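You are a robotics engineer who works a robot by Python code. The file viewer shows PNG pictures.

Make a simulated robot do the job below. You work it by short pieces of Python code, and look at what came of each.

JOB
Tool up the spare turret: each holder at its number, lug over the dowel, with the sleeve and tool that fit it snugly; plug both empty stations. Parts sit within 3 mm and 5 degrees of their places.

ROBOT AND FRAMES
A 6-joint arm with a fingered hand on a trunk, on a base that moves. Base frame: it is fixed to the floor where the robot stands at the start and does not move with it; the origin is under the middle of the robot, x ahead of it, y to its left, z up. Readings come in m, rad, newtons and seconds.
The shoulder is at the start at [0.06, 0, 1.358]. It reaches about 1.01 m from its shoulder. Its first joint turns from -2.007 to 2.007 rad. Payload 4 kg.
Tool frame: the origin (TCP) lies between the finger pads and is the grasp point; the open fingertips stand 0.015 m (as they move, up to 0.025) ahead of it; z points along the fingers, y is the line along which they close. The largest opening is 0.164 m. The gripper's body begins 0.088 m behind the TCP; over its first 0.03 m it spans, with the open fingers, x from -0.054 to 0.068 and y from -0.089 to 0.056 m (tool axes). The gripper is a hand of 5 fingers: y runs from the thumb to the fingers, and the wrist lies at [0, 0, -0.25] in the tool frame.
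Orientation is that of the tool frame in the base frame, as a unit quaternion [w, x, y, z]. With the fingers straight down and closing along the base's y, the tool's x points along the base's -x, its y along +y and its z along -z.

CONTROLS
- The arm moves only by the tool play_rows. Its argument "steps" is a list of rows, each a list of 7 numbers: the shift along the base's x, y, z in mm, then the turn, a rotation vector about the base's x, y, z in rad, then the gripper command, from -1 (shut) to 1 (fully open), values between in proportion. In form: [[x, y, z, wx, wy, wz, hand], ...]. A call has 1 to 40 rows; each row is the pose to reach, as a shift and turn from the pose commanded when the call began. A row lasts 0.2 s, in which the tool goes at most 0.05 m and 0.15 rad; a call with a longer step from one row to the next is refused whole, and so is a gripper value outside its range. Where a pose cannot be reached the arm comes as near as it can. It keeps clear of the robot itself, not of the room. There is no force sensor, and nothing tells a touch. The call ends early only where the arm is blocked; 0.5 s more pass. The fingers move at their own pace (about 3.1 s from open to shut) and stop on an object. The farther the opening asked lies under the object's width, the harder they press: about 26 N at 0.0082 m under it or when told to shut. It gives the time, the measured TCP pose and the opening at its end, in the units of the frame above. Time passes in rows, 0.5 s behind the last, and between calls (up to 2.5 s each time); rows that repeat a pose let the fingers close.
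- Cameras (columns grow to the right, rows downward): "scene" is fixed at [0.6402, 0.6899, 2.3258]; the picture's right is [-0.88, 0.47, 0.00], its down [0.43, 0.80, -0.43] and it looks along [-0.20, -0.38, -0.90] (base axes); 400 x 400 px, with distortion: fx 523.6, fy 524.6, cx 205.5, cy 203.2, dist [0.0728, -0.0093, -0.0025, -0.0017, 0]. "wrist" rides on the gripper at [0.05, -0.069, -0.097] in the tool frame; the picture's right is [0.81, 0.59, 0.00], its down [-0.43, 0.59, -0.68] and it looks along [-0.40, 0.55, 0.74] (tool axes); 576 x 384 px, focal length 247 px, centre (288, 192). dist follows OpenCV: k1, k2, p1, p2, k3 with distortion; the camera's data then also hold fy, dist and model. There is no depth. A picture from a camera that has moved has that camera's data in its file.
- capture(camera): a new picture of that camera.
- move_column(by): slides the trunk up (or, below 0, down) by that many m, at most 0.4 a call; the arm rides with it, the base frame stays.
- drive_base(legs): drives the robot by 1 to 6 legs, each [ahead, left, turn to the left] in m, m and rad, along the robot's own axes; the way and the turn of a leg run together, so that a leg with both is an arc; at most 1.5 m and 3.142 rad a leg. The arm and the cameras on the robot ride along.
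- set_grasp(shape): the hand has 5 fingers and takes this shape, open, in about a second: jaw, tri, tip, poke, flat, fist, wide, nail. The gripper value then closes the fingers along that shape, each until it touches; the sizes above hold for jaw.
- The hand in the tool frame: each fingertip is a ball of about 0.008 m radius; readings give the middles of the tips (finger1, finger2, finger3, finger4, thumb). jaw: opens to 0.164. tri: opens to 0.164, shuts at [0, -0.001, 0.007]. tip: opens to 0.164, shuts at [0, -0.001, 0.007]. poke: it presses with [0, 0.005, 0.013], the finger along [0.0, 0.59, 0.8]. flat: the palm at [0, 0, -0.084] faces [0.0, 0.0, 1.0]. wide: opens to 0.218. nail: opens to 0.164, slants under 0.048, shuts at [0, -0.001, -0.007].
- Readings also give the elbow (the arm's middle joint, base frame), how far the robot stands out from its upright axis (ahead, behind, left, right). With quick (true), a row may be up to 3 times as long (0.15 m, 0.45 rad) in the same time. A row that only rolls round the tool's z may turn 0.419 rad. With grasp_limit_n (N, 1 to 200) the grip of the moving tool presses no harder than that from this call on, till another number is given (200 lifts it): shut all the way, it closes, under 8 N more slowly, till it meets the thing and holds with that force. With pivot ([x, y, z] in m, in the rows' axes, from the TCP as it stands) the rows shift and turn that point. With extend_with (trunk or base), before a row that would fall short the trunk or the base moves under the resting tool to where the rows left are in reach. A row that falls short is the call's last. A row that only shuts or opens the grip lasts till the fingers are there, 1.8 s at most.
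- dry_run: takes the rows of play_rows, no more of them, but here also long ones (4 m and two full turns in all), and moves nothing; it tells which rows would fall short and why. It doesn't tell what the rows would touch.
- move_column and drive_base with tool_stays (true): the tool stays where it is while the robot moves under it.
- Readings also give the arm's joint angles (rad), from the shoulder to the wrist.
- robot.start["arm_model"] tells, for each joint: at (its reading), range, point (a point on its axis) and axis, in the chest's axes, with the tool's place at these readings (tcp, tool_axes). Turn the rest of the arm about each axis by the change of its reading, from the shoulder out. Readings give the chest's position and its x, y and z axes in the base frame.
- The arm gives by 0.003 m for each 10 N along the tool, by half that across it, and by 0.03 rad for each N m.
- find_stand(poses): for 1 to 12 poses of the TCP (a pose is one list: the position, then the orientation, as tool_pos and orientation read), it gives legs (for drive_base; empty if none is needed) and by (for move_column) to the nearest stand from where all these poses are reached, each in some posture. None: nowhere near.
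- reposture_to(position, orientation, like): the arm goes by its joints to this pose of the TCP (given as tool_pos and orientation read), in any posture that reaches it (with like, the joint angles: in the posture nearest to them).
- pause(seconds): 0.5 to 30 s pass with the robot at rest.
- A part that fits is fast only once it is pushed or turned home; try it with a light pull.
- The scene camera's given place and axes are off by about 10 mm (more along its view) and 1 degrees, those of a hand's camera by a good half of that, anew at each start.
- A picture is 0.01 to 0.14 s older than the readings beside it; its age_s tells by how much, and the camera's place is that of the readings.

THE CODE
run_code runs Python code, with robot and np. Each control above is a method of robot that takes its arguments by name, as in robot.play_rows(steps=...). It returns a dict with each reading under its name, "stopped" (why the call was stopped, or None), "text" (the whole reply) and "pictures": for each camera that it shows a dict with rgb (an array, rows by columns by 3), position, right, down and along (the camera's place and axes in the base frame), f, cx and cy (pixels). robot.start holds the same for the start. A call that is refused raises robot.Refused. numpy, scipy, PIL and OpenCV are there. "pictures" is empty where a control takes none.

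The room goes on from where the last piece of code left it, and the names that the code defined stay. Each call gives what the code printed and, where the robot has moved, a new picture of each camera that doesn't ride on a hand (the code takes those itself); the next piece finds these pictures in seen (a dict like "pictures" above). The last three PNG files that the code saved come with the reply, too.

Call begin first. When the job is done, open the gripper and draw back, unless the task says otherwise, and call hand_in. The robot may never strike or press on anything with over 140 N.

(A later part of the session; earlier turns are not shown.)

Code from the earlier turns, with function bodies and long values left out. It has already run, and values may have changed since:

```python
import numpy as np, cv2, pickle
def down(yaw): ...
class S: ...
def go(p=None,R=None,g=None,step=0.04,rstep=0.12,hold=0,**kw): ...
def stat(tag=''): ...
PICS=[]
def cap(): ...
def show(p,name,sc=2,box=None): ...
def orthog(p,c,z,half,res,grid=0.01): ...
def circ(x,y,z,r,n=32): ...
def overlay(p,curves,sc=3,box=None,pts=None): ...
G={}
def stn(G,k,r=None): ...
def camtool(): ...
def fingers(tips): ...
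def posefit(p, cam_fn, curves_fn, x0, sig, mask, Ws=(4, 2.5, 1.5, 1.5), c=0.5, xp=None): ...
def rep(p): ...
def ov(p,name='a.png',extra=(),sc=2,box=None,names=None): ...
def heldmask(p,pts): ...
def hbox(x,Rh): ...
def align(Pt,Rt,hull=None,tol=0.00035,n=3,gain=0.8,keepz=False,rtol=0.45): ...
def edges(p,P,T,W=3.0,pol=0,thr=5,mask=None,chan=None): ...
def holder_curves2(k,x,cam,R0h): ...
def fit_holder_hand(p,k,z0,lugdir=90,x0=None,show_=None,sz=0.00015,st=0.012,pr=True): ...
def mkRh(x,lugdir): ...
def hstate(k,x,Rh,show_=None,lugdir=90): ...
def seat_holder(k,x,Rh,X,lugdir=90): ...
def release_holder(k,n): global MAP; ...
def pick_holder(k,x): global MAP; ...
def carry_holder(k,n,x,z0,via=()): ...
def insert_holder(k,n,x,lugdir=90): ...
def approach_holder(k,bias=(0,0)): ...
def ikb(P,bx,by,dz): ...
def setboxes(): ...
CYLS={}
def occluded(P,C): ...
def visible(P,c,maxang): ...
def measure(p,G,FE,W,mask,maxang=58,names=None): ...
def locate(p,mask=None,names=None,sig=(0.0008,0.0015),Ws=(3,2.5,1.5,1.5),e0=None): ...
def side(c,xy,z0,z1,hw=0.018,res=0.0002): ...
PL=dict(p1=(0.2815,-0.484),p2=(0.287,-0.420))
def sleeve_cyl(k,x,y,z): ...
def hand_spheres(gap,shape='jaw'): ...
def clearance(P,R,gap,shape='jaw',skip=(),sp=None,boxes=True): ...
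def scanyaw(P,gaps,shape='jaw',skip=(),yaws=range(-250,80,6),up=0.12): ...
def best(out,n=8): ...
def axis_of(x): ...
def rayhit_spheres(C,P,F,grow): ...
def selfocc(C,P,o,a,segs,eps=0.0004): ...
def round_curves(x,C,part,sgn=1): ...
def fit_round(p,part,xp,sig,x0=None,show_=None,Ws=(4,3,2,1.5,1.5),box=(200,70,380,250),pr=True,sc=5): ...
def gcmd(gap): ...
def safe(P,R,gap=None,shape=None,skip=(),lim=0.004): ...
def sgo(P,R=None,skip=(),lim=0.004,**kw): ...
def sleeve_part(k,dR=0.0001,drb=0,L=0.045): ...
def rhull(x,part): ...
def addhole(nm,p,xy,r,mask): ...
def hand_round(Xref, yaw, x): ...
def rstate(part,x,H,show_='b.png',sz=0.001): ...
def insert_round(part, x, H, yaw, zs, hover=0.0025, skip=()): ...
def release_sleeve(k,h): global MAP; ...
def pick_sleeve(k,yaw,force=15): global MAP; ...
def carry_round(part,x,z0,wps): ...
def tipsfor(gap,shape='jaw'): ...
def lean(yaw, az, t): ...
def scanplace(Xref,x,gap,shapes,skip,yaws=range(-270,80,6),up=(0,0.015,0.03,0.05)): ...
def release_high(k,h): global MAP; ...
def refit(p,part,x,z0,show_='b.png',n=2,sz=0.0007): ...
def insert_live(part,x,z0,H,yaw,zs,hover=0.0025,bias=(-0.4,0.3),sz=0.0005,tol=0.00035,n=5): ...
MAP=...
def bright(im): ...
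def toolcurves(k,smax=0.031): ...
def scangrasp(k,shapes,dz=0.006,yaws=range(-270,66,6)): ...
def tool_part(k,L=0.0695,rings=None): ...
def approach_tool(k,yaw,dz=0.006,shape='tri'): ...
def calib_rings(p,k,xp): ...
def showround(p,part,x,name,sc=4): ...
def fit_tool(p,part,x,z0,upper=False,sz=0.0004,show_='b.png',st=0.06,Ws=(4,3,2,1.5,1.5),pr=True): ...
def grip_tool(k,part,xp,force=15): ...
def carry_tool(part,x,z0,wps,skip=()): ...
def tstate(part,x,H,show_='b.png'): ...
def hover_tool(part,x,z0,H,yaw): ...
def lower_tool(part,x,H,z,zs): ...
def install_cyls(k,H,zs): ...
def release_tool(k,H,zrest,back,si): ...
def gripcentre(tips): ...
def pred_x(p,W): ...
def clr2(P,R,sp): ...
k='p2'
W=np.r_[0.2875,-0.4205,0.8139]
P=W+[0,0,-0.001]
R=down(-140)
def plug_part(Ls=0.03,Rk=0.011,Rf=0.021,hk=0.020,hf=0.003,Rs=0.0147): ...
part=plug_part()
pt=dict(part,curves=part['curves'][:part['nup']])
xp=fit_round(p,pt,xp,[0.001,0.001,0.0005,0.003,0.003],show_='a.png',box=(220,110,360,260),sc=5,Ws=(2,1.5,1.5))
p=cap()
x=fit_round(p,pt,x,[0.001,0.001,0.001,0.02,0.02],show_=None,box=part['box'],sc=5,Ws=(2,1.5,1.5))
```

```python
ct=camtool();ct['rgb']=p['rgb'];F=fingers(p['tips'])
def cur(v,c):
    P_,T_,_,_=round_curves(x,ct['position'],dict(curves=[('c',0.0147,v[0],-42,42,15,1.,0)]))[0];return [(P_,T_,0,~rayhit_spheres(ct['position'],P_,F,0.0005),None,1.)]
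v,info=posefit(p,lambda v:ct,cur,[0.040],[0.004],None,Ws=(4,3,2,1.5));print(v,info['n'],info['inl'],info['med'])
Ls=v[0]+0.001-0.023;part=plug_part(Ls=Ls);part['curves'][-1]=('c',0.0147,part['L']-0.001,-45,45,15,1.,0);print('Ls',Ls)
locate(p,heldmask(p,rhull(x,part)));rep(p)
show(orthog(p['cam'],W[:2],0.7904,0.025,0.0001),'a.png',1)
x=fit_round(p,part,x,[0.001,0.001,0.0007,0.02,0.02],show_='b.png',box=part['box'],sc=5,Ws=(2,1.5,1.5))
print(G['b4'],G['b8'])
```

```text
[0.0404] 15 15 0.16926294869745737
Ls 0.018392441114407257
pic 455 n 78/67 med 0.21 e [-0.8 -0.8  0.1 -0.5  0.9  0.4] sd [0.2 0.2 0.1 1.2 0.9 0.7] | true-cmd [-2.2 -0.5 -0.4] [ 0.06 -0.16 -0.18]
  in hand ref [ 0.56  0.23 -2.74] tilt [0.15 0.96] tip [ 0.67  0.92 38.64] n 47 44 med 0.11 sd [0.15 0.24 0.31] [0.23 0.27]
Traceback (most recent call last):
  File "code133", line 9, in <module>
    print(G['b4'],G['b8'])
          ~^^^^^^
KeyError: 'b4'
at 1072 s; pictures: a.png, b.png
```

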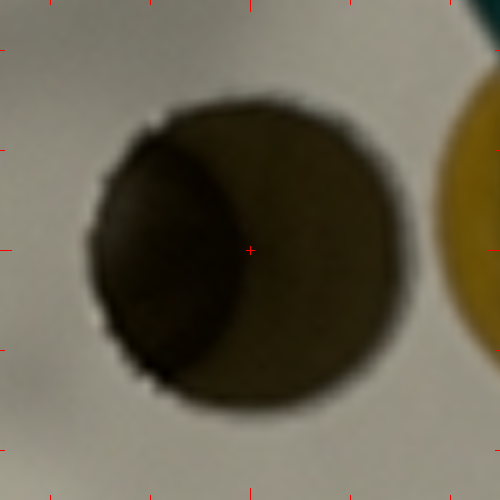

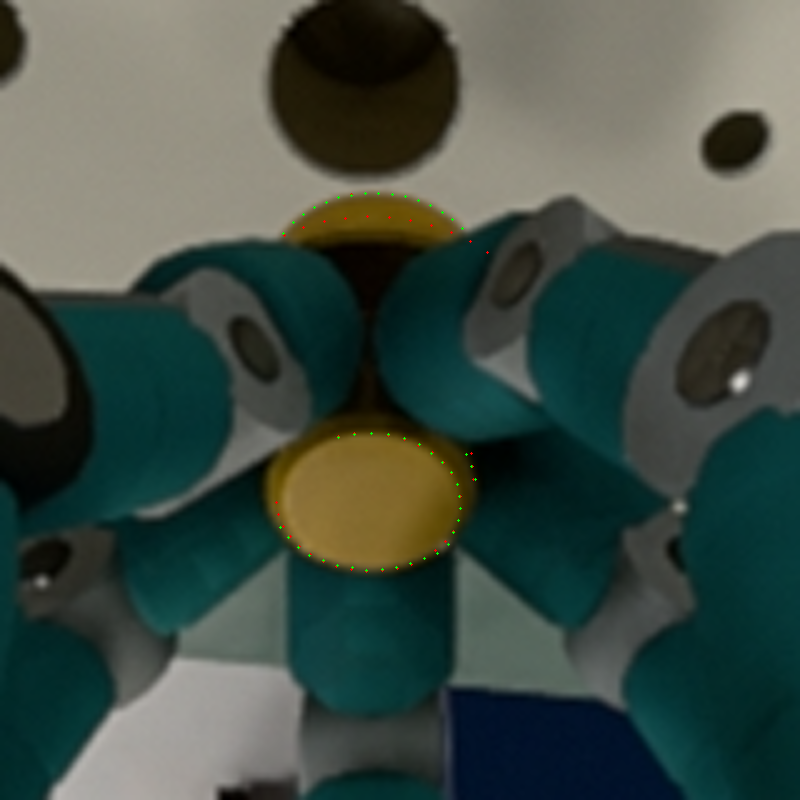

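```python
H=stn(G,4);yaw=-158;z0=-0.0024
x[3:]*=0.5
def plug_fit(p,x,show_='b.png',upper=False,sz=0.0004):
    pt=dict(part,curves=part['curves'][:part['nup']]) if upper else part
    return fit_round(p,pt,np.r_[x[:2],z0,x[3:]],[0.001,0.001,sz,0.02,0.02],x0=x,show_=show_,box=part['box'],sc=5,Ws=(2,1.5,1.5))
def plug_go(Q,yaw,x,step=0.025):
    P,R=hand_round(Q,yaw,x);safe(P,R,gap=0.018,shape='jaw',lim=0.006);go(P,R,step=step,rstep=0.1,hold=1)
    p=cap();x=plug_fit(p,x);locate(p,heldmask(p,rhull(x,part)));rep(p);return p,x
sgo([S.cp[0],S.cp[1],1.05],step=0.03)
p,x=plug_go(np.r_[H[:2],1.05],yaw,x)
p,x=plug_go(np.r_[H[:2],0.96],yaw,x,0.015)
d0=p['tp']-S.cp;print(d0)
p,x=plug_go(H+[0,0,part['L']+0.04]-d0,yaw,x,0.01);ov(p);stat()
```

```text
in hand ref [ 0.76 -0.01 -2.83] tilt [-0.09  0.17] tip [ 0.7   0.11 38.57] n 46 36 med 0.24 sd [0.15 0.21 0.26] [0.27 0.27]
pic 456 n 316/249 med 0.35 e [ 1.1  0.2  1.1 -1.5  2.3  1.3] sd [0.3 0.2 0.2 0.5 0.8 0.4] | true-cmd [-1.6  2.4 -0.1] [0.09 0.08 0.16]
  in hand ref [ 0.71 -0.01 -2.78] tilt [0.01 0.95] tip [ 0.72  0.68 38.61] n 47 43 med 0.10 sd [0.14 0.21 0.26] [0.24 0.26]
pic 457 n 247/181 med 0.38 e [ 0.7 -1.   0.1 -0.6  0.  -1. ] sd [0.2 0.1 0.2 0.5 0.7 0.4] | true-cmd [-2.6  1.1 -0.4] [-0.03 -0.06  0.15]
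[-0.0026  0.0011 -0.0004]
  in hand ref [ 0.84 -0.25 -3.03] tilt [0.38 0.57] tip [ 1.12  0.16 38.36] n 52 43 med 0.17 sd [0.13 0.2  0.25] [0.25 0.27]
pic 458 n 149/103 med 0.34 e [ 1.5  0.6  0.7 -2.   3.8 -1.1] sd [0.1 0.1 0.2 0.6 0.7 0.6] | true-cmd [-1.8  1.  -1.4] [-0.12  0.09  0.03]
 pos [0.4893 0.0295 0.9034] err mm [-2.   0.3  1.1] rot err deg [-0.11 -0.1   0.15] gap 0.0159 j [-0.239, 0.833, 0.0, 1.358, 0.019, 0.951, 1.415] t 1083.5
at 1084 s; pictures: scene, b.png, a.png
```

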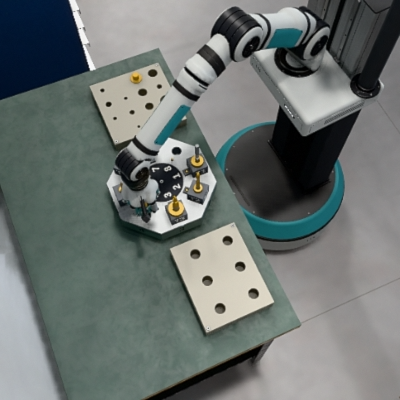

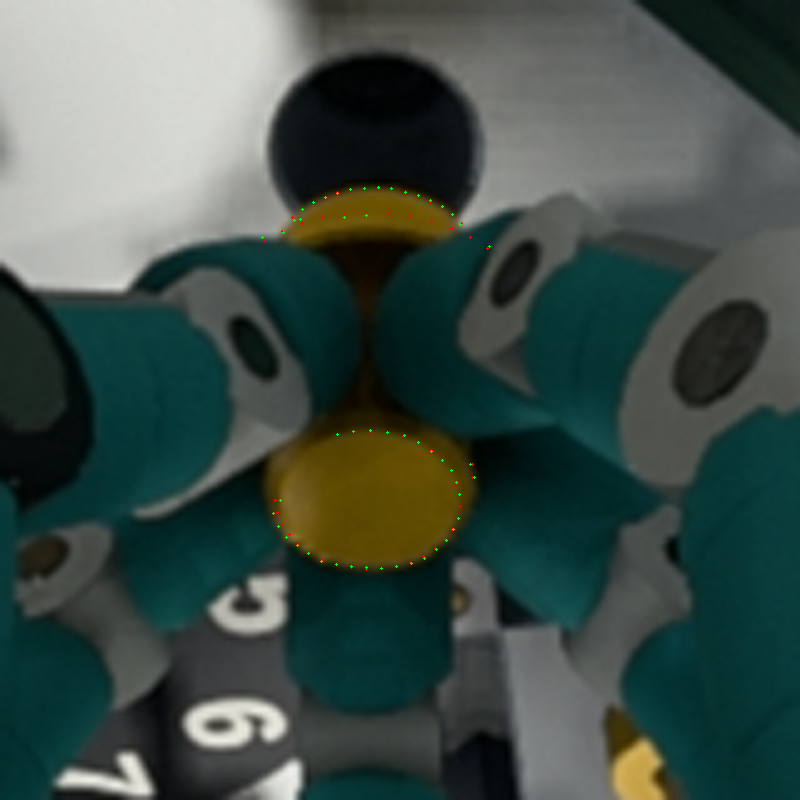

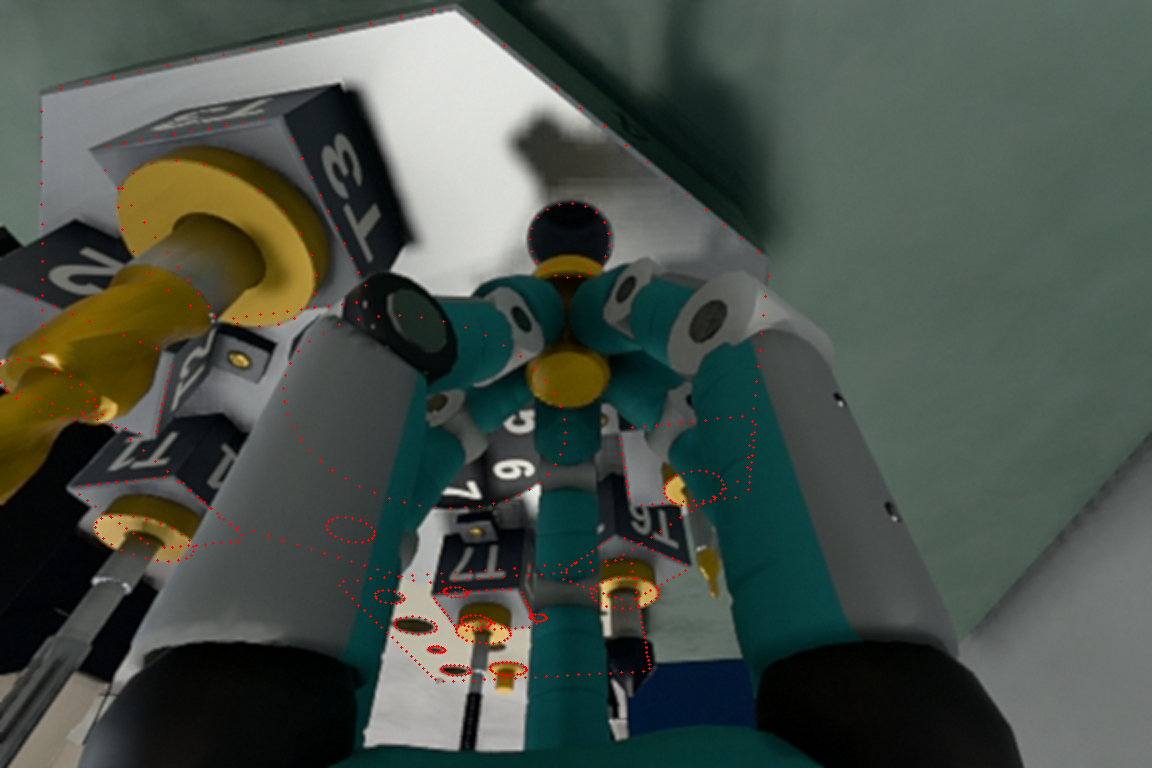

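```python
def plug_state(x,H,upper=False,sz=0.0004):
    p=cap();x=plug_fit(p,x,upper=upper,sz=sz);locate(p,heldmask(p,rhull(x,part)))
    ref=p['tp']+p['tR'].apply(x[:3]);ax=p['tR'].apply(axis_of(x));tip=ref+ax*part['L']
    print('   pic',p['id'],'inl',p['info']['inl'],'ref-H',np.round((ref-H)*1000,1),'tip-H',np.round((tip-H)*1000,1),'true-cmd',np.round((p['tp']-S.cp)*1000,1))
    return p,x,ref,tip
def plug_hover(x,H,hs=(0.015,0.003,0.003,0.003,0.003)):
    p,x,ref,tip=plug_state(x,H)
    for j,h in enumerate(hs):
        d=H+[0,0,h]-tip
        if j>1 and np.linalg.norm(d[:2])<0.0004: break
        if j>1: d*=0.7
        safe(S.cp+d,S.cR,gap=0.018,shape='jaw',lim=0.006);go(S.cp+d,step=0.005,hold=1)
        p,x,ref,tip=plug_state(x,H)
    c=p['cam'];show(overlay(c,[circ(H[:2],0.016,H[2],40)[0] if False else np.c_[H[0]+0.016*np.cos(np.linspace(0,6.28,40)),H[1]+0.016*np.sin(np.linspace(0,6.28,40)),np.full(40,H[2])]],8,(240,100,330,190)),'a.png',1)
    return p,x,ref,tip
p,x,ref,tip=plug_hover(x,H)
```

```text
in hand ref [ 0.85 -0.22 -3.03] tilt [0.37 0.54] tip [ 1.12  0.17 38.36] n 52 44 med 0.18 sd [0.13 0.2  0.25] [0.25 0.27]
   pic 459 inl 103 ref-H [ 0.9  0.2 80.7] tip-H [ 1.   0.5 39.3] true-cmd [-1.8  1.1 -1.4]
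  in hand ref [ 0.79 -0.15 -2.95] tilt [0.4  0.52] tip [ 1.08  0.22 38.44] n 54 47 med 0.16 sd [0.13 0.2  0.25] [0.23 0.26]
   pic 460 inl 69 ref-H [-0.6 -0.6 55.7] tip-H [-0.4 -0.3 14.3] true-cmd [-2.3  0.8 -2. ]
  in hand ref [ 0.67  0.02 -2.74] tilt [0.55 0.62] tip [ 1.07  0.47 38.65] n 54 50 med 0.18 sd [0.13 0.17 0.23] [0.25 0.26]
   pic 461 inl 50 ref-H [-0.4 -0.  44.4] tip-H [-0.1  0.3  3. ] true-cmd [-2.5  1.2 -1.8]
at 1086 s; pictures: scene, b.png, a.png
```

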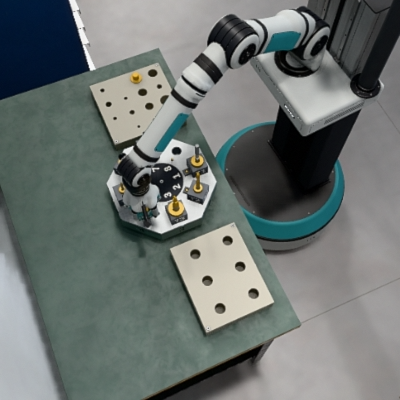

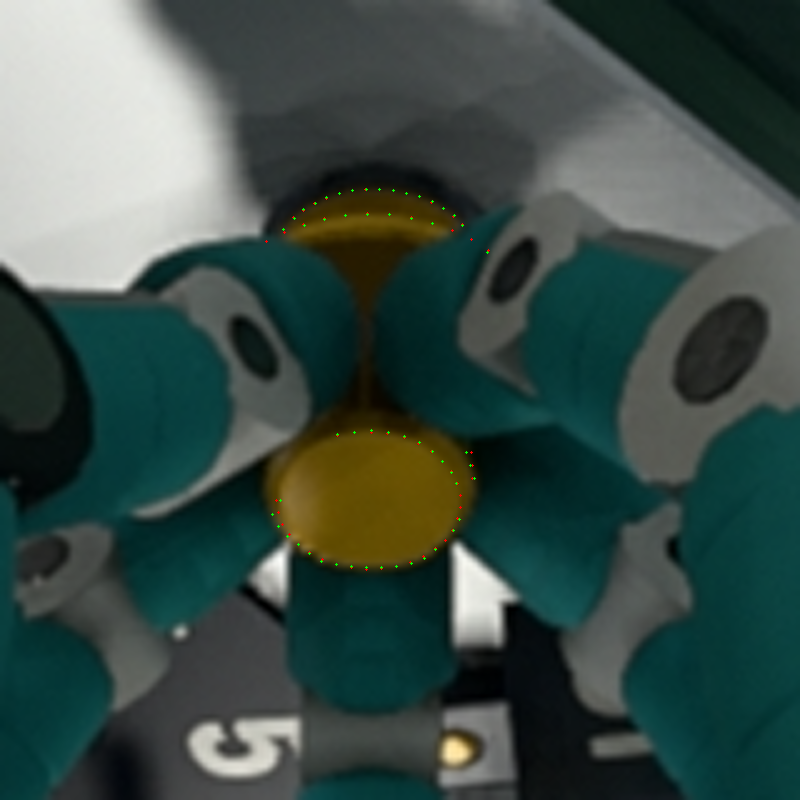

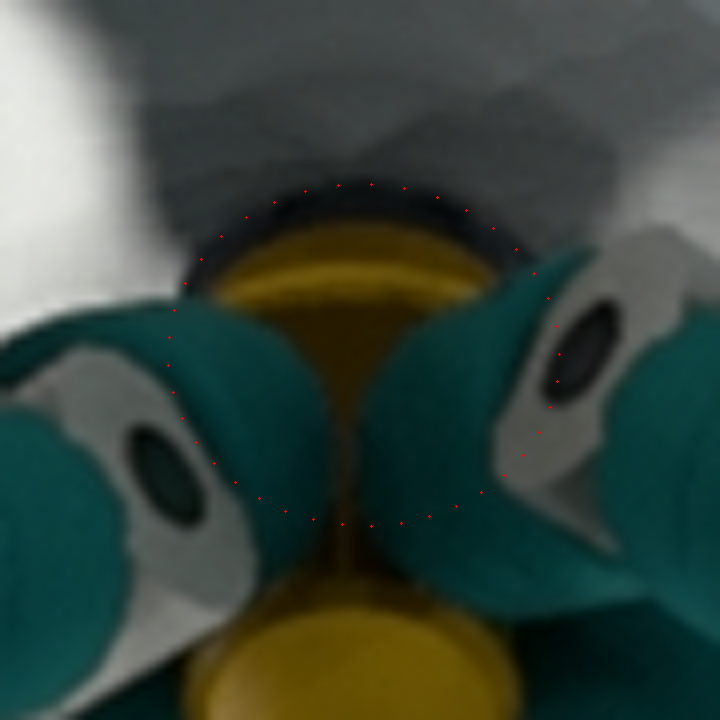

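```python
def plug_lower(x,H,ref,zs):
    z=ref[2]-H[2];off0=(S.pos-S.cp)[2]
    for zt in zs:
        go(S.cp+[0,0,zt-z],step=0.0015,hold=1)
        p,x1,ref,tip=plug_state(x,H,upper=True,sz=0.001);zm=ref[2]-H[2];print('     want',zt*1000,'got',round(zm*1000,1),'pos-cmd',round((S.pos-S.cp)[2]*1000,1))
        z=zt
        if zm-zt>0.0018: print('RESIST');return False,p,ref
    return True,p,ref
ok,p,ref=plug_lower(x,H,ref,[0.040,0.037,0.031,0.026,0.024,0.0225,0.021]);stat();ov(p)
```

```text
in hand ref [ 0.74  0.01 -2.76] tilt [0.23 0.66] tip [ 0.91  0.49 38.63] n 38 33 med 0.14 sd [0.15 0.2  0.27] [0.6  0.59]
   pic 462 inl 49 ref-H [ 0.2  0.  40.9] tip-H [ 0.4  0.3 -0.5] true-cmd [-2.   1.3 -0.9]
     want 40.0 got 40.9 pos-cmd 1.2
  in hand ref [ 0.88 -0.35 -3.  ] tilt [ 0.34 -0.01] tip [ 1.12 -0.36 38.39] n 40 34 med 0.08 sd [0.14 0.19 0.26] [0.6  0.58]
   pic 463 inl 46 ref-H [ 0.4  0.  36.7] tip-H [ 0.4  0.8 -4.7] true-cmd [-1.7  0.9 -2.3]
     want 37.0 got 36.7 pos-cmd -0.5
  in hand ref [ 0.81 -0.26 -2.82] tilt [0.76 0.28] tip [ 1.36 -0.06 38.57] n 40 34 med 0.11 sd [0.14 0.19 0.26] [0.61 0.59]
   pic 464 inl 40 ref-H [ 0.1 -0.  31.7] tip-H [ 0.5  0.7 -9.7] true-cmd [-2.   1.  -1.2]
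     want 31.0 got 31.7 pos-cmd 0.7
  in hand ref [ 0.75 -0.1  -2.61] tilt [0.65 0.52] tip [ 1.22  0.28 38.77] n 39 35 med 0.16 sd [0.16 0.21 0.29] [0.63 0.62]
   pic 465 inl 37 ref-H [-0.5 -0.2 26.5] tip-H [  0.    0.3 -14.9] true-cmd [-2.6  0.9 -1.1]
     want 26.0 got 26.5 pos-cmd 0.2
  in hand ref [ 1.04 -0.24 -2.7 ] tilt [-0.25  0.97] tip [ 0.86  0.46 38.69] n 40 35 med 0.19 sd [0.16 0.22 0.29] [0.61 0.62]
   pic 466 inl 38 ref-H [ 0.1  0.6 25.5] tip-H [  0.1   0.5 -15.9] true-cmd [-2.2  1.5 -0.2]
     want 24.0 got 25.5 pos-cmd 2.5
  in hand ref [ 1.   -0.34 -2.91] tilt [-0.41  0.92] tip [ 0.7   0.33 38.48] n 38 32 med 0.15 sd [0.16 0.22 0.3 ] [0.6  0.61]
   pic 467 inl 36 ref-H [-0.   0.7 25.6] tip-H [ -0.2   0.7 -15.8] true-cmd [-2.3  1.6  1.2]
     want 22.5 got 25.6 pos-cmd 3.9
RESIST
 pos [0.4897 0.0308 0.8486] err mm [-1.1  1.8  3.9] rot err deg [ 0.07 -0.42  0.26] gap 0.0159 j [-0.241, 0.922, 0.0, 1.347, 0.023, 0.867, 1.412] t 1091.2
at 1091 s; pictures: scene, b.png, a.png
```

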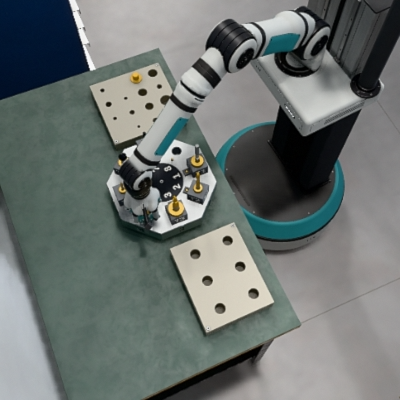

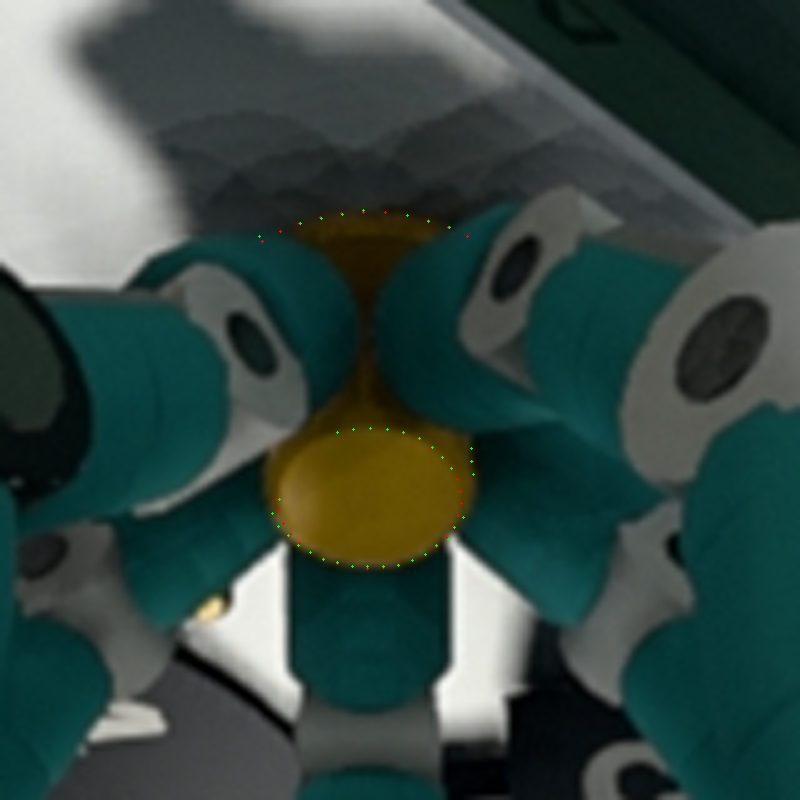

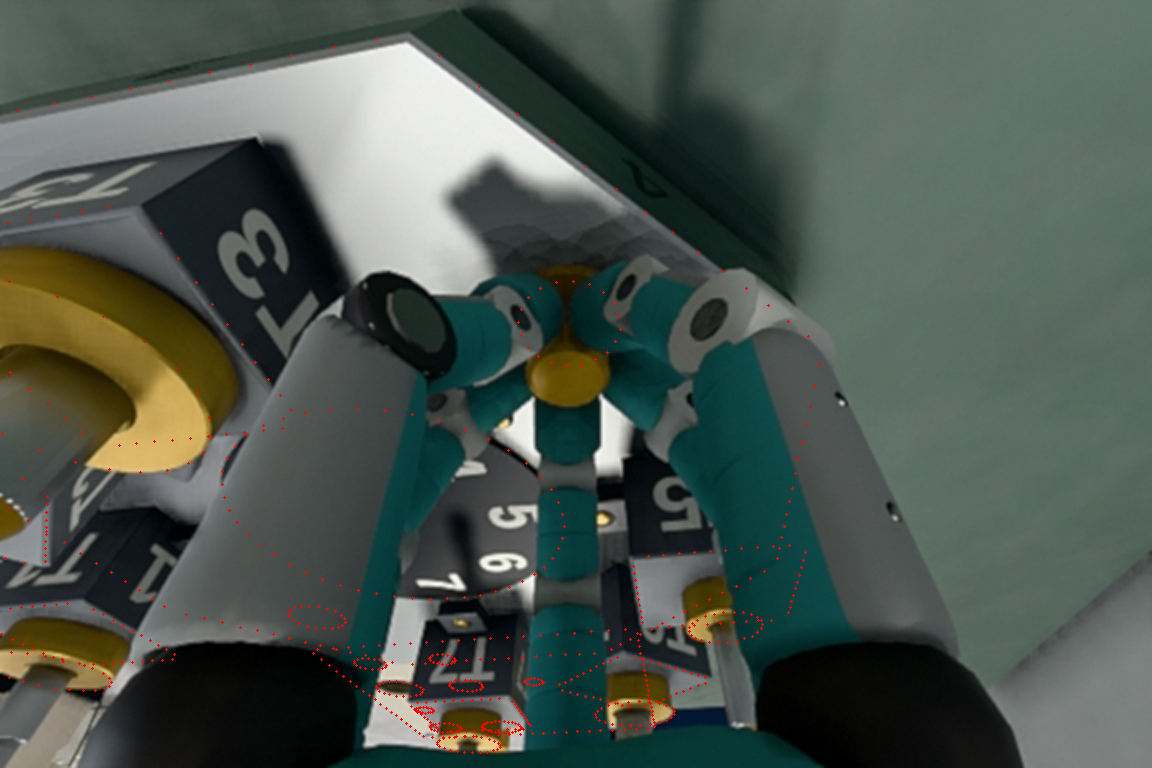

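```python
def plug_release(k,H,back):
    go(S.cp+[0,0,back],step=0.002,hold=1);stat()
    go(g=gcmd(0.029),hold=2);stat()
    p=cap();show(p['rgb'],'a.png',2)
    go(S.cp+[0,0,0.01],step=0.003);go(S.cp+[0,0,0.025],step=0.008,hold=1)
    CYLS[k]=[(H[0],H[1],0.021,H[2],H[2]+0.004),(H[0],H[1],0.011,H[2],H[2]+0.025)]
    go(S.cp+[0,0,0.03],step=0.01);go(g=gcmd(0.05),hold=1)
    p=cap();locate(p);rep(p);xp=pred_x(p,H+[0,0,0.024])
    pt=dict(part,curves=part['curves'][:part['nup']])
    x=fit_round(p,pt,xp,[0.001,0.001,0.002,0.01,0.01],show_='b.png',box=(220,20,350,160),sc=6,Ws=(3,2,1.5,1.5))
    print(np.round((p['tp']+p['tR'].apply(x[:3])-H)*1000,1));return p
MAP.remove('b4')
p=plug_release('p2',H,0.0025)
```

```text
pos [0.4897 0.0309 0.8487] err mm [-1.1  1.9  1.5] rot err deg [ 0.05 -0.31  0.15] gap 0.0158 j [-0.241, 0.92, 0.0, 1.349, 0.021, 0.869, 1.412] t 1091.9
 pos [0.4872 0.0287 0.8475] err mm [-3.6 -0.3  0.3] rot err deg [ 0.02 -0.2   0.15] gap 0.0282 j [-0.239, 0.922, 0.0, 1.351, 0.021, 0.867, 1.412] t 1093.5
pic 469 n 172/131 med 0.30 e [ 0.3  1.  -0.2 -2.9 -1.6  1.4] sd [0.1 0.1 0.1 0.5 0.6 0.5] | true-cmd [-1.9  2.1 -0.8] [-0.19 -0.29  0.21]
  in hand ref [ 0.72  0.99 63.81] tilt [0.67 0.71] tip [  1.21   1.51 105.19] n 88 73 med 0.20 sd [0.15 0.17 0.41] [0.28 0.27]
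[ 0.5  0.7 24.4]
at 1098 s; pictures: scene, a.png, b.png
```

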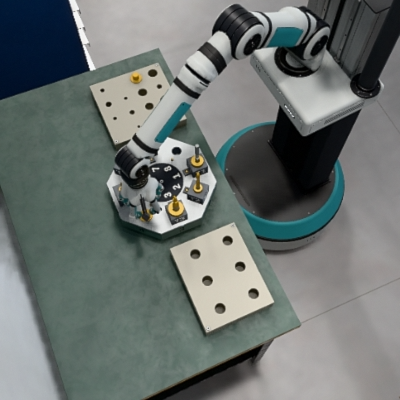

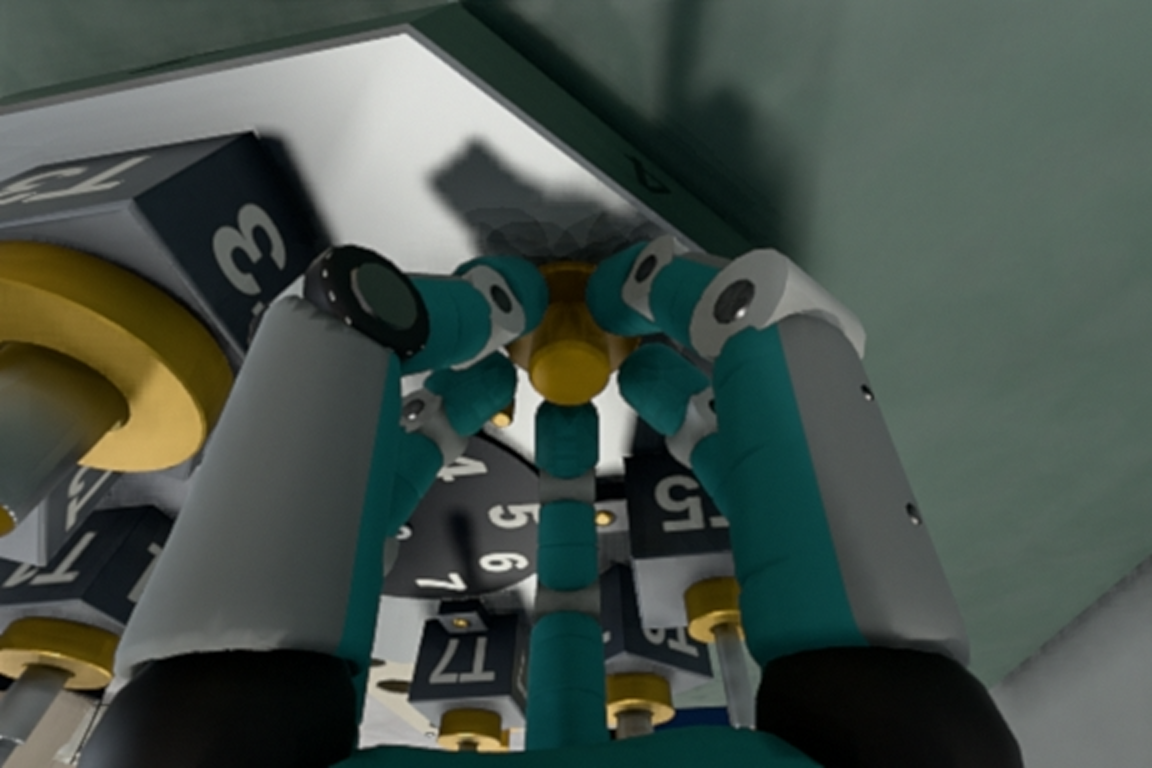

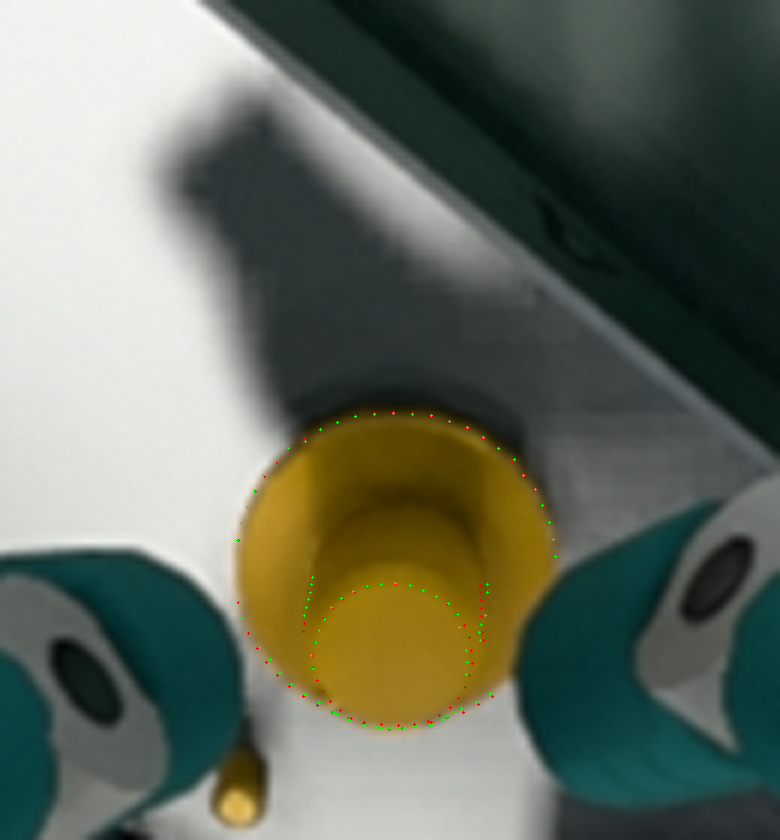

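```python
go(g=gcmd(0.036),hold=1)
sgo([S.cp[0],S.cp[1],1.04],step=0.015)
k='p1';W=np.r_[PL[k],0.8142];R=down(-110)
sgo([0.30,-0.42,1.04],R,g=gcmd(0.040));sgo([W[0],W[1],0.90]);sgo(W+[0.002,0,0.023],hold=1)
p=cap();locate(p);rep(p);pt=dict(part,curves=part['curves'][:part['nup']])
x=fit_round(p,pt,pred_x(p,W),[0.002,0.002,0.0005,0.003,0.003],show_='a.png',box=(220,60,360,210),sc=5,Ws=(3,2,1.5,1.5))
Wm=p['tp']+p['tR'].apply(x[:3]);print(Wm);W[:2]=Wm[:2];P=W+[0,0,-0.001]
sgo(S.cp+(P+[0,0,0.022]-p['tp']),step=0.005,hold=1)
p=align(P+[0,0,0.022],R,n=2,tol=0.0006)
sgo(S.cp+[0,0,P[2]-p['tp'][2]],skip=(k,),step=0.005,hold=1,lim=0.002)
if k in MAP: MAP.remove(k)
p=align(P,R,n=2,tol=0.0006)
xp=fit_round(p,pt,pred_x(p,W),[0.001,0.001,0.0005,0.003,0.003],show_='b.png',box=(220,110,360,260),sc=5,Ws=(2,1.5,1.5));stat()
```

```text
pic 470 n 59/47 med 0.15 e [-0.  -1.1  0.4 -1.1  0.6 -0.7] sd [0.2 0.2 0.1 1.1 0.9 0.5] | true-cmd [-3.1 -1.  -0.7] [ 0.21  0.05 -0.09]
  in hand ref [ 0.94  1.03 22.65] tilt [-0.21  0.06] tip [ 0.79  1.07 64.05] n 57 41 med 0.25 sd [0.14 0.18 0.32] [0.16 0.15]
[ 0.2822 -0.4844  0.8138]
  pic 471 inl 46 off mm [0.07 0.21 0.09] deg [ 0.21 -0.03 -0.07]
  pic 472 inl 28 off mm [-0.09  0.16 -0.1 ] deg [ 0.22  0.04 -0.03]
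  in hand ref [ 0.12 -0.28 -1.74] tilt [-0.23  0.01] tip [-0.05 -0.27 39.66] n 63 53 med 0.14 sd [0.15 0.19 0.27] [0.15 0.14]
 pos [ 0.2834 -0.4846  0.8134] err mm [-1.9 -1.2 -0.4] rot err deg [0.25 0.04 0.05] gap 0.0391 j [0.712, 0.787, 0.0, 1.728, 0.007, 0.628, -0.367] t 1109.7
at 1110 s; pictures: scene, a.png, b.png
```

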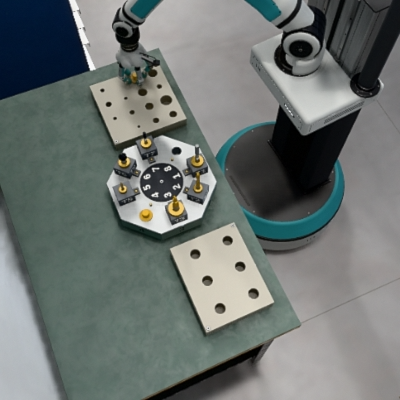

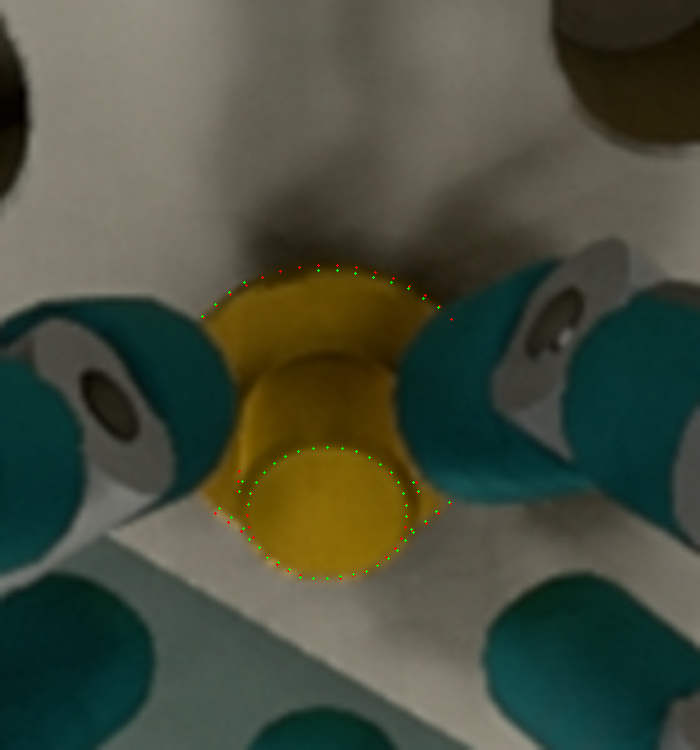

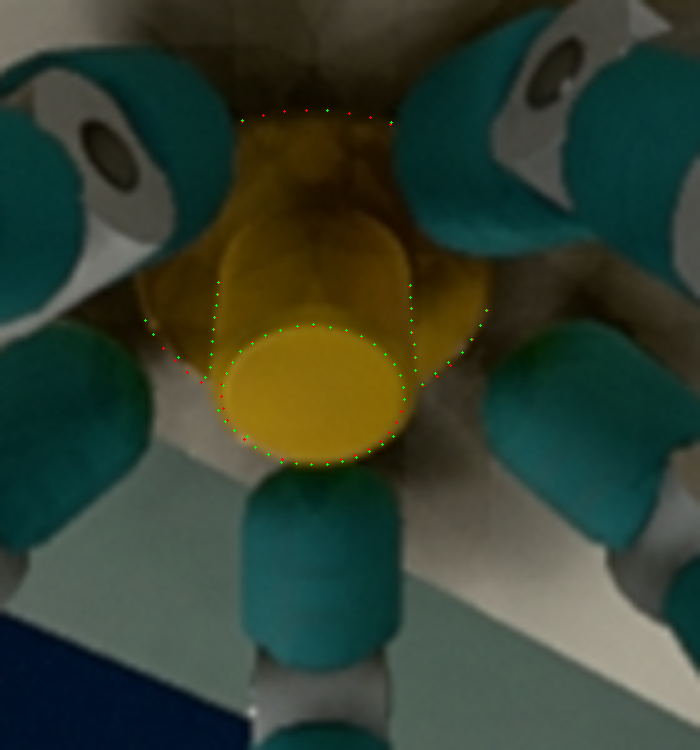

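```python
CYLS.pop(k)
go(g=-1,hold=2,grasp_limit_n=15);stat()
p=cap();x=fit_round(p,pt,xp,[0.001,0.001,0.001,0.01,0.01],show_=None,box=part['box'],sc=5,Ws=(2,1.5,1.5))
go(S.cp+[0,0,0.01],step=0.003);go(S.cp+[0,0,0.065],step=0.008,hold=1);stat()
z0=-0.0024;p=cap();x=plug_fit(p,x,show_='c.png',sz=0.001);z0=(x[2]+z0)/2
H=stn(G,8);yaw=-50
sgo([S.cp[0],S.cp[1],1.05],step=0.03)
p,x=plug_go(np.r_[H[:2],1.05],yaw,x)
p,x=plug_go(np.r_[H[:2],0.98],yaw,x,0.015)
d0=p['tp']-S.cp;print(d0)
p,x=plug_go(H+[0,0,part['L']+0.04]-d0,yaw,x,0.01);ov(p);stat()
```

```text
pos [ 0.2834 -0.4846  0.8133] err mm [-1.9 -1.2 -0.5] rot err deg [ 0.32 -0.06  0.05] gap 0.0151 j [0.712, 0.787, 0.0, 1.728, 0.007, 0.628, -0.367] t 1111.4
  in hand ref [ 0.66 -0.11 -2.91] tilt [-0.34  0.21] tip [ 0.42  0.05 38.48] n 39 36 med 0.14 sd [0.17 0.26 0.35] [0.43 0.44]
 pos [ 0.2831 -0.4837  0.889 ] err mm [-2.2 -0.3  0.2] rot err deg [ 0.32 -0.06  0.05] gap 0.015 j [0.71, 0.637, 0.0, 1.752, 0.005, 0.754, -0.365] t 1114.8
  in hand ref [ 1.02 -0.54 -3.34] tilt [-0.65 -0.19] tip [ 0.55 -0.67 38.05] n 46 41 med 0.11 sd [0.16 0.26 0.33] [0.23 0.3 ]
  in hand ref [ 1.03 -0.17 -3.07] tilt [-0.51 -0.96] tip [ 0.66 -0.87 38.31] n 54 49 med 0.21 sd [0.12 0.19 0.24] [0.24 0.27]
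pic 475 n 366/325 med 0.18 e [ 0.4 -0.1 -0.4  0.9  0.   0.8] sd [0.2 0.1 0.1 0.3 0.6 0.2] | true-cmd [-2.  -0.2 -0.7] [-0.02  0.21 -0.03]
  in hand ref [ 0.93 -0.11 -3.  ] tilt [-0.96 -0.89] tip [ 0.24 -0.76 38.38] n 51 47 med 0.09 sd [0.13 0.2  0.25] [0.23 0.25]
pic 476 n 332/290 med 0.16 e [-0.1 -1.5  0.3 -2.   0.2 -0.7] sd [0.1 0.1 0.1 0.3 0.6 0.3] | true-cmd [-2.7  0.2  0.4] [0.08 0.17 0.01]
[-0.0027  0.0002  0.0004]
  in hand ref [ 0.91 -0.09 -3.09] tilt [-0.46 -1.5 ] tip [ 0.57 -1.18 38.28] n 53 50 med 0.18 sd [0.12 0.19 0.25] [0.25 0.26]
pic 477 n 256/222 med 0.26 e [ 0.8 -0.2 -1.2 -1.7 -1.1  0.6] sd [0.1 0.1 0.1 0.3 0.5 0.3] | true-cmd [-2.1 -0.4 -0.6] [-0.14  0.08  0.04]
 pos [ 0.3007 -0.132   0.9015] err mm [-1.8 -0.1  0.3] rot err deg [-0.08  0.25  0.05] gap 0.015 j [0.024, 0.384, 0.0, 2.143, 0.04, 0.616, -0.754] t 1124.9
at 1125 s; pictures: scene, c.png, b.png, a.png
```

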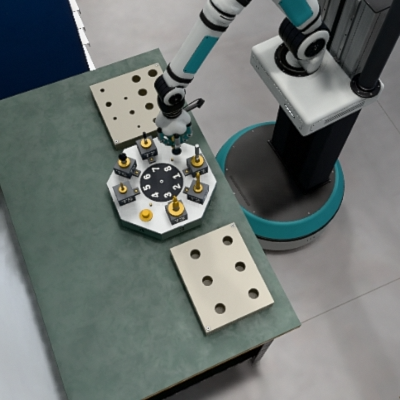

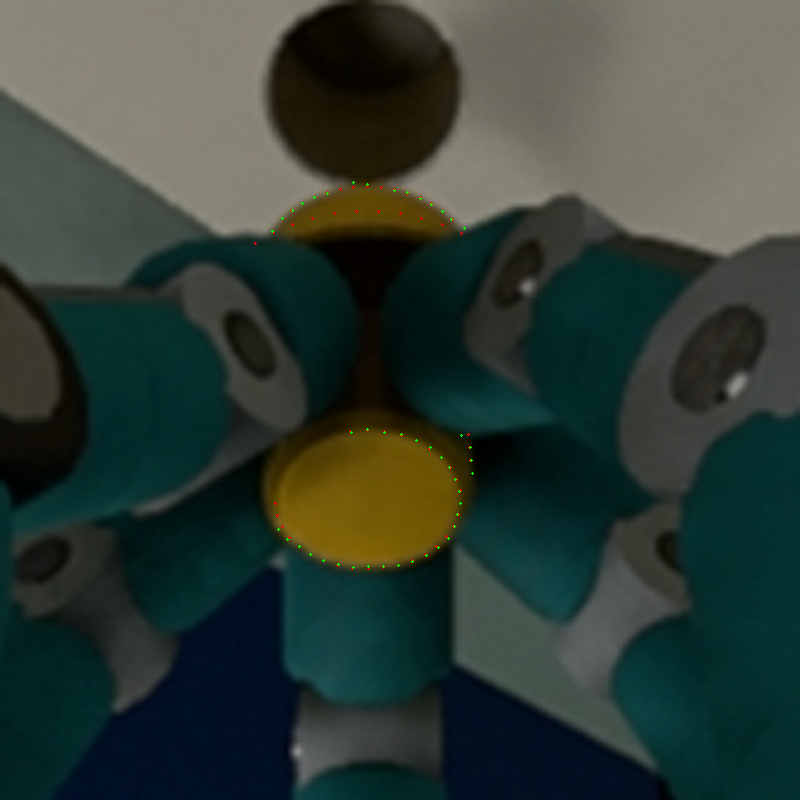

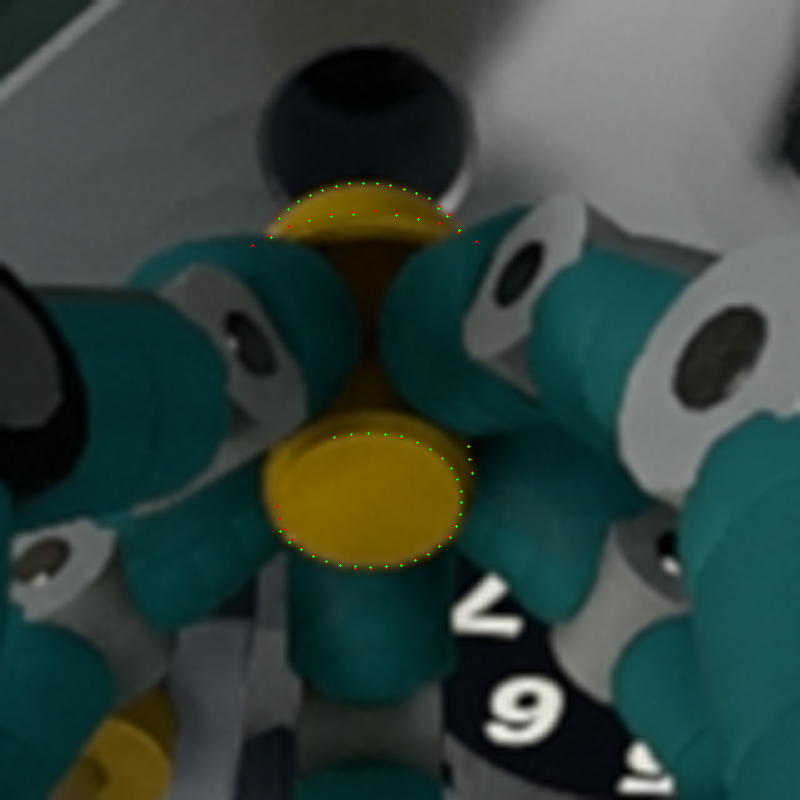

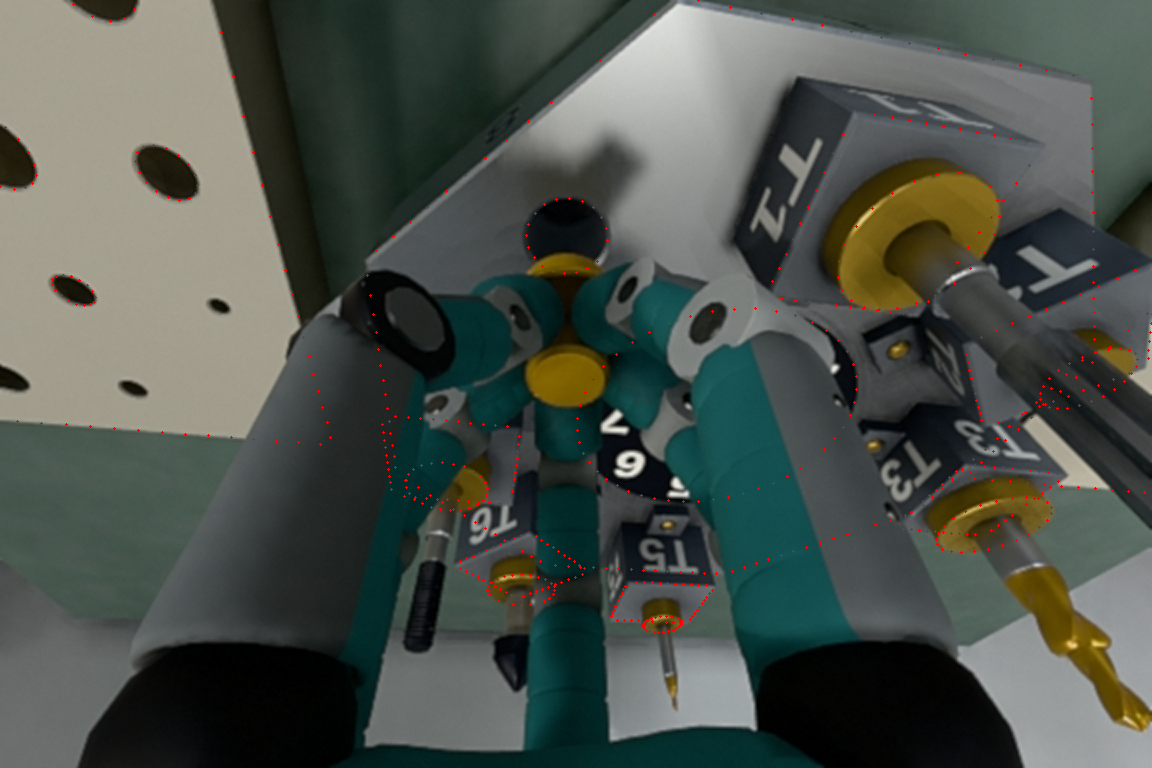

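```python
d0=p['tp']-S.cp
p,x=plug_go(H+[0,0,part['L']+0.03]-d0,yaw,x,0.006)
p,x,ref,tip=plug_hover(x,H)
ok,p,ref=plug_lower(x,H,ref,[0.040,0.037,0.031,0.027,0.025,0.0235,0.0225]);stat()
```

```text
in hand ref [ 0.98 -0.23 -3.27] tilt [-0.36 -1.47] tip [ 0.72 -1.29 38.11] n 51 43 med 0.12 sd [0.13 0.2  0.26] [0.24 0.26]
pic 478 n 212/177 med 0.24 e [ 0.9 -0.4  1.4 -1.1  1.2  0.8] sd [0.1 0.1 0.1 0.3 0.6 0.3] | true-cmd [-2.  -0.7 -0.5] [-0.14  0.16  0.02]
  in hand ref [ 0.99 -0.25 -3.29] tilt [-0.35 -1.45] tip [ 0.74 -1.3  38.09] n 50 42 med 0.11 sd [0.13 0.21 0.26] [0.24 0.26]
   pic 479 inl 179 ref-H [-0.1 -0.3 71.7] tip-H [-0.2 -0.3 30.3] true-cmd [-2.  -0.7 -0.5]
  in hand ref [ 0.87 -0.2  -3.14] tilt [-0.33 -1.46] tip [ 0.63 -1.25 38.24] n 51 47 med 0.12 sd [0.13 0.2  0.26] [0.23 0.26]
   pic 480 inl 142 ref-H [ 0.3 -0.  55.7] tip-H [ 0.1 -0.1 14.3] true-cmd [-2.  -0.7 -1. ]
  in hand ref [ 0.77 -0.05 -2.99] tilt [-0.29 -1.46] tip [ 0.56 -1.1  38.39] n 55 52 med 0.13 sd [0.12 0.19 0.24] [0.24 0.25]
   pic 481 inl 119 ref-H [-0.6 -0.6 44.5] tip-H [-0.7 -0.5  3.1] true-cmd [-2.9 -1.3 -0.7]
  in hand ref [ 0.79 -0.17 -3.06] tilt [-0.38 -1.39] tip [ 0.52 -1.17 38.32] n 52 49 med 0.12 sd [0.12 0.19 0.25] [0.23 0.25]
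   pic 482 inl 117 ref-H [ 0.3  0.2 44.8] tip-H [0.2 0.2 3.4] true-cmd [-2.5 -0.9 -0.5]
  in hand ref [ 0.79 -0.16 -3.11] tilt [-0.79 -1.07] tip [ 0.21 -0.93 38.28] n 37 34 med 0.12 sd [0.14 0.22 0.29] [0.58 0.63]
   pic 483 inl 112 ref-H [-0.  -0.1 41.9] tip-H [ 0.2 -0.2  0.5] true-cmd [-2.8 -1.2  1.4]
     want 40.0 got 41.9 pos-cmd 2.1
RESIST
 pos [ 0.2995 -0.1297  0.8627] err mm [-3.1  0.7  2.1] rot err deg [-0.02  0.12 -0.05] gap 0.015 j [0.023, 0.469, 0.0, 2.15, 0.047, 0.51, -0.759] t 1131.2
at 1131 s; pictures: scene, a.png, b.png
```

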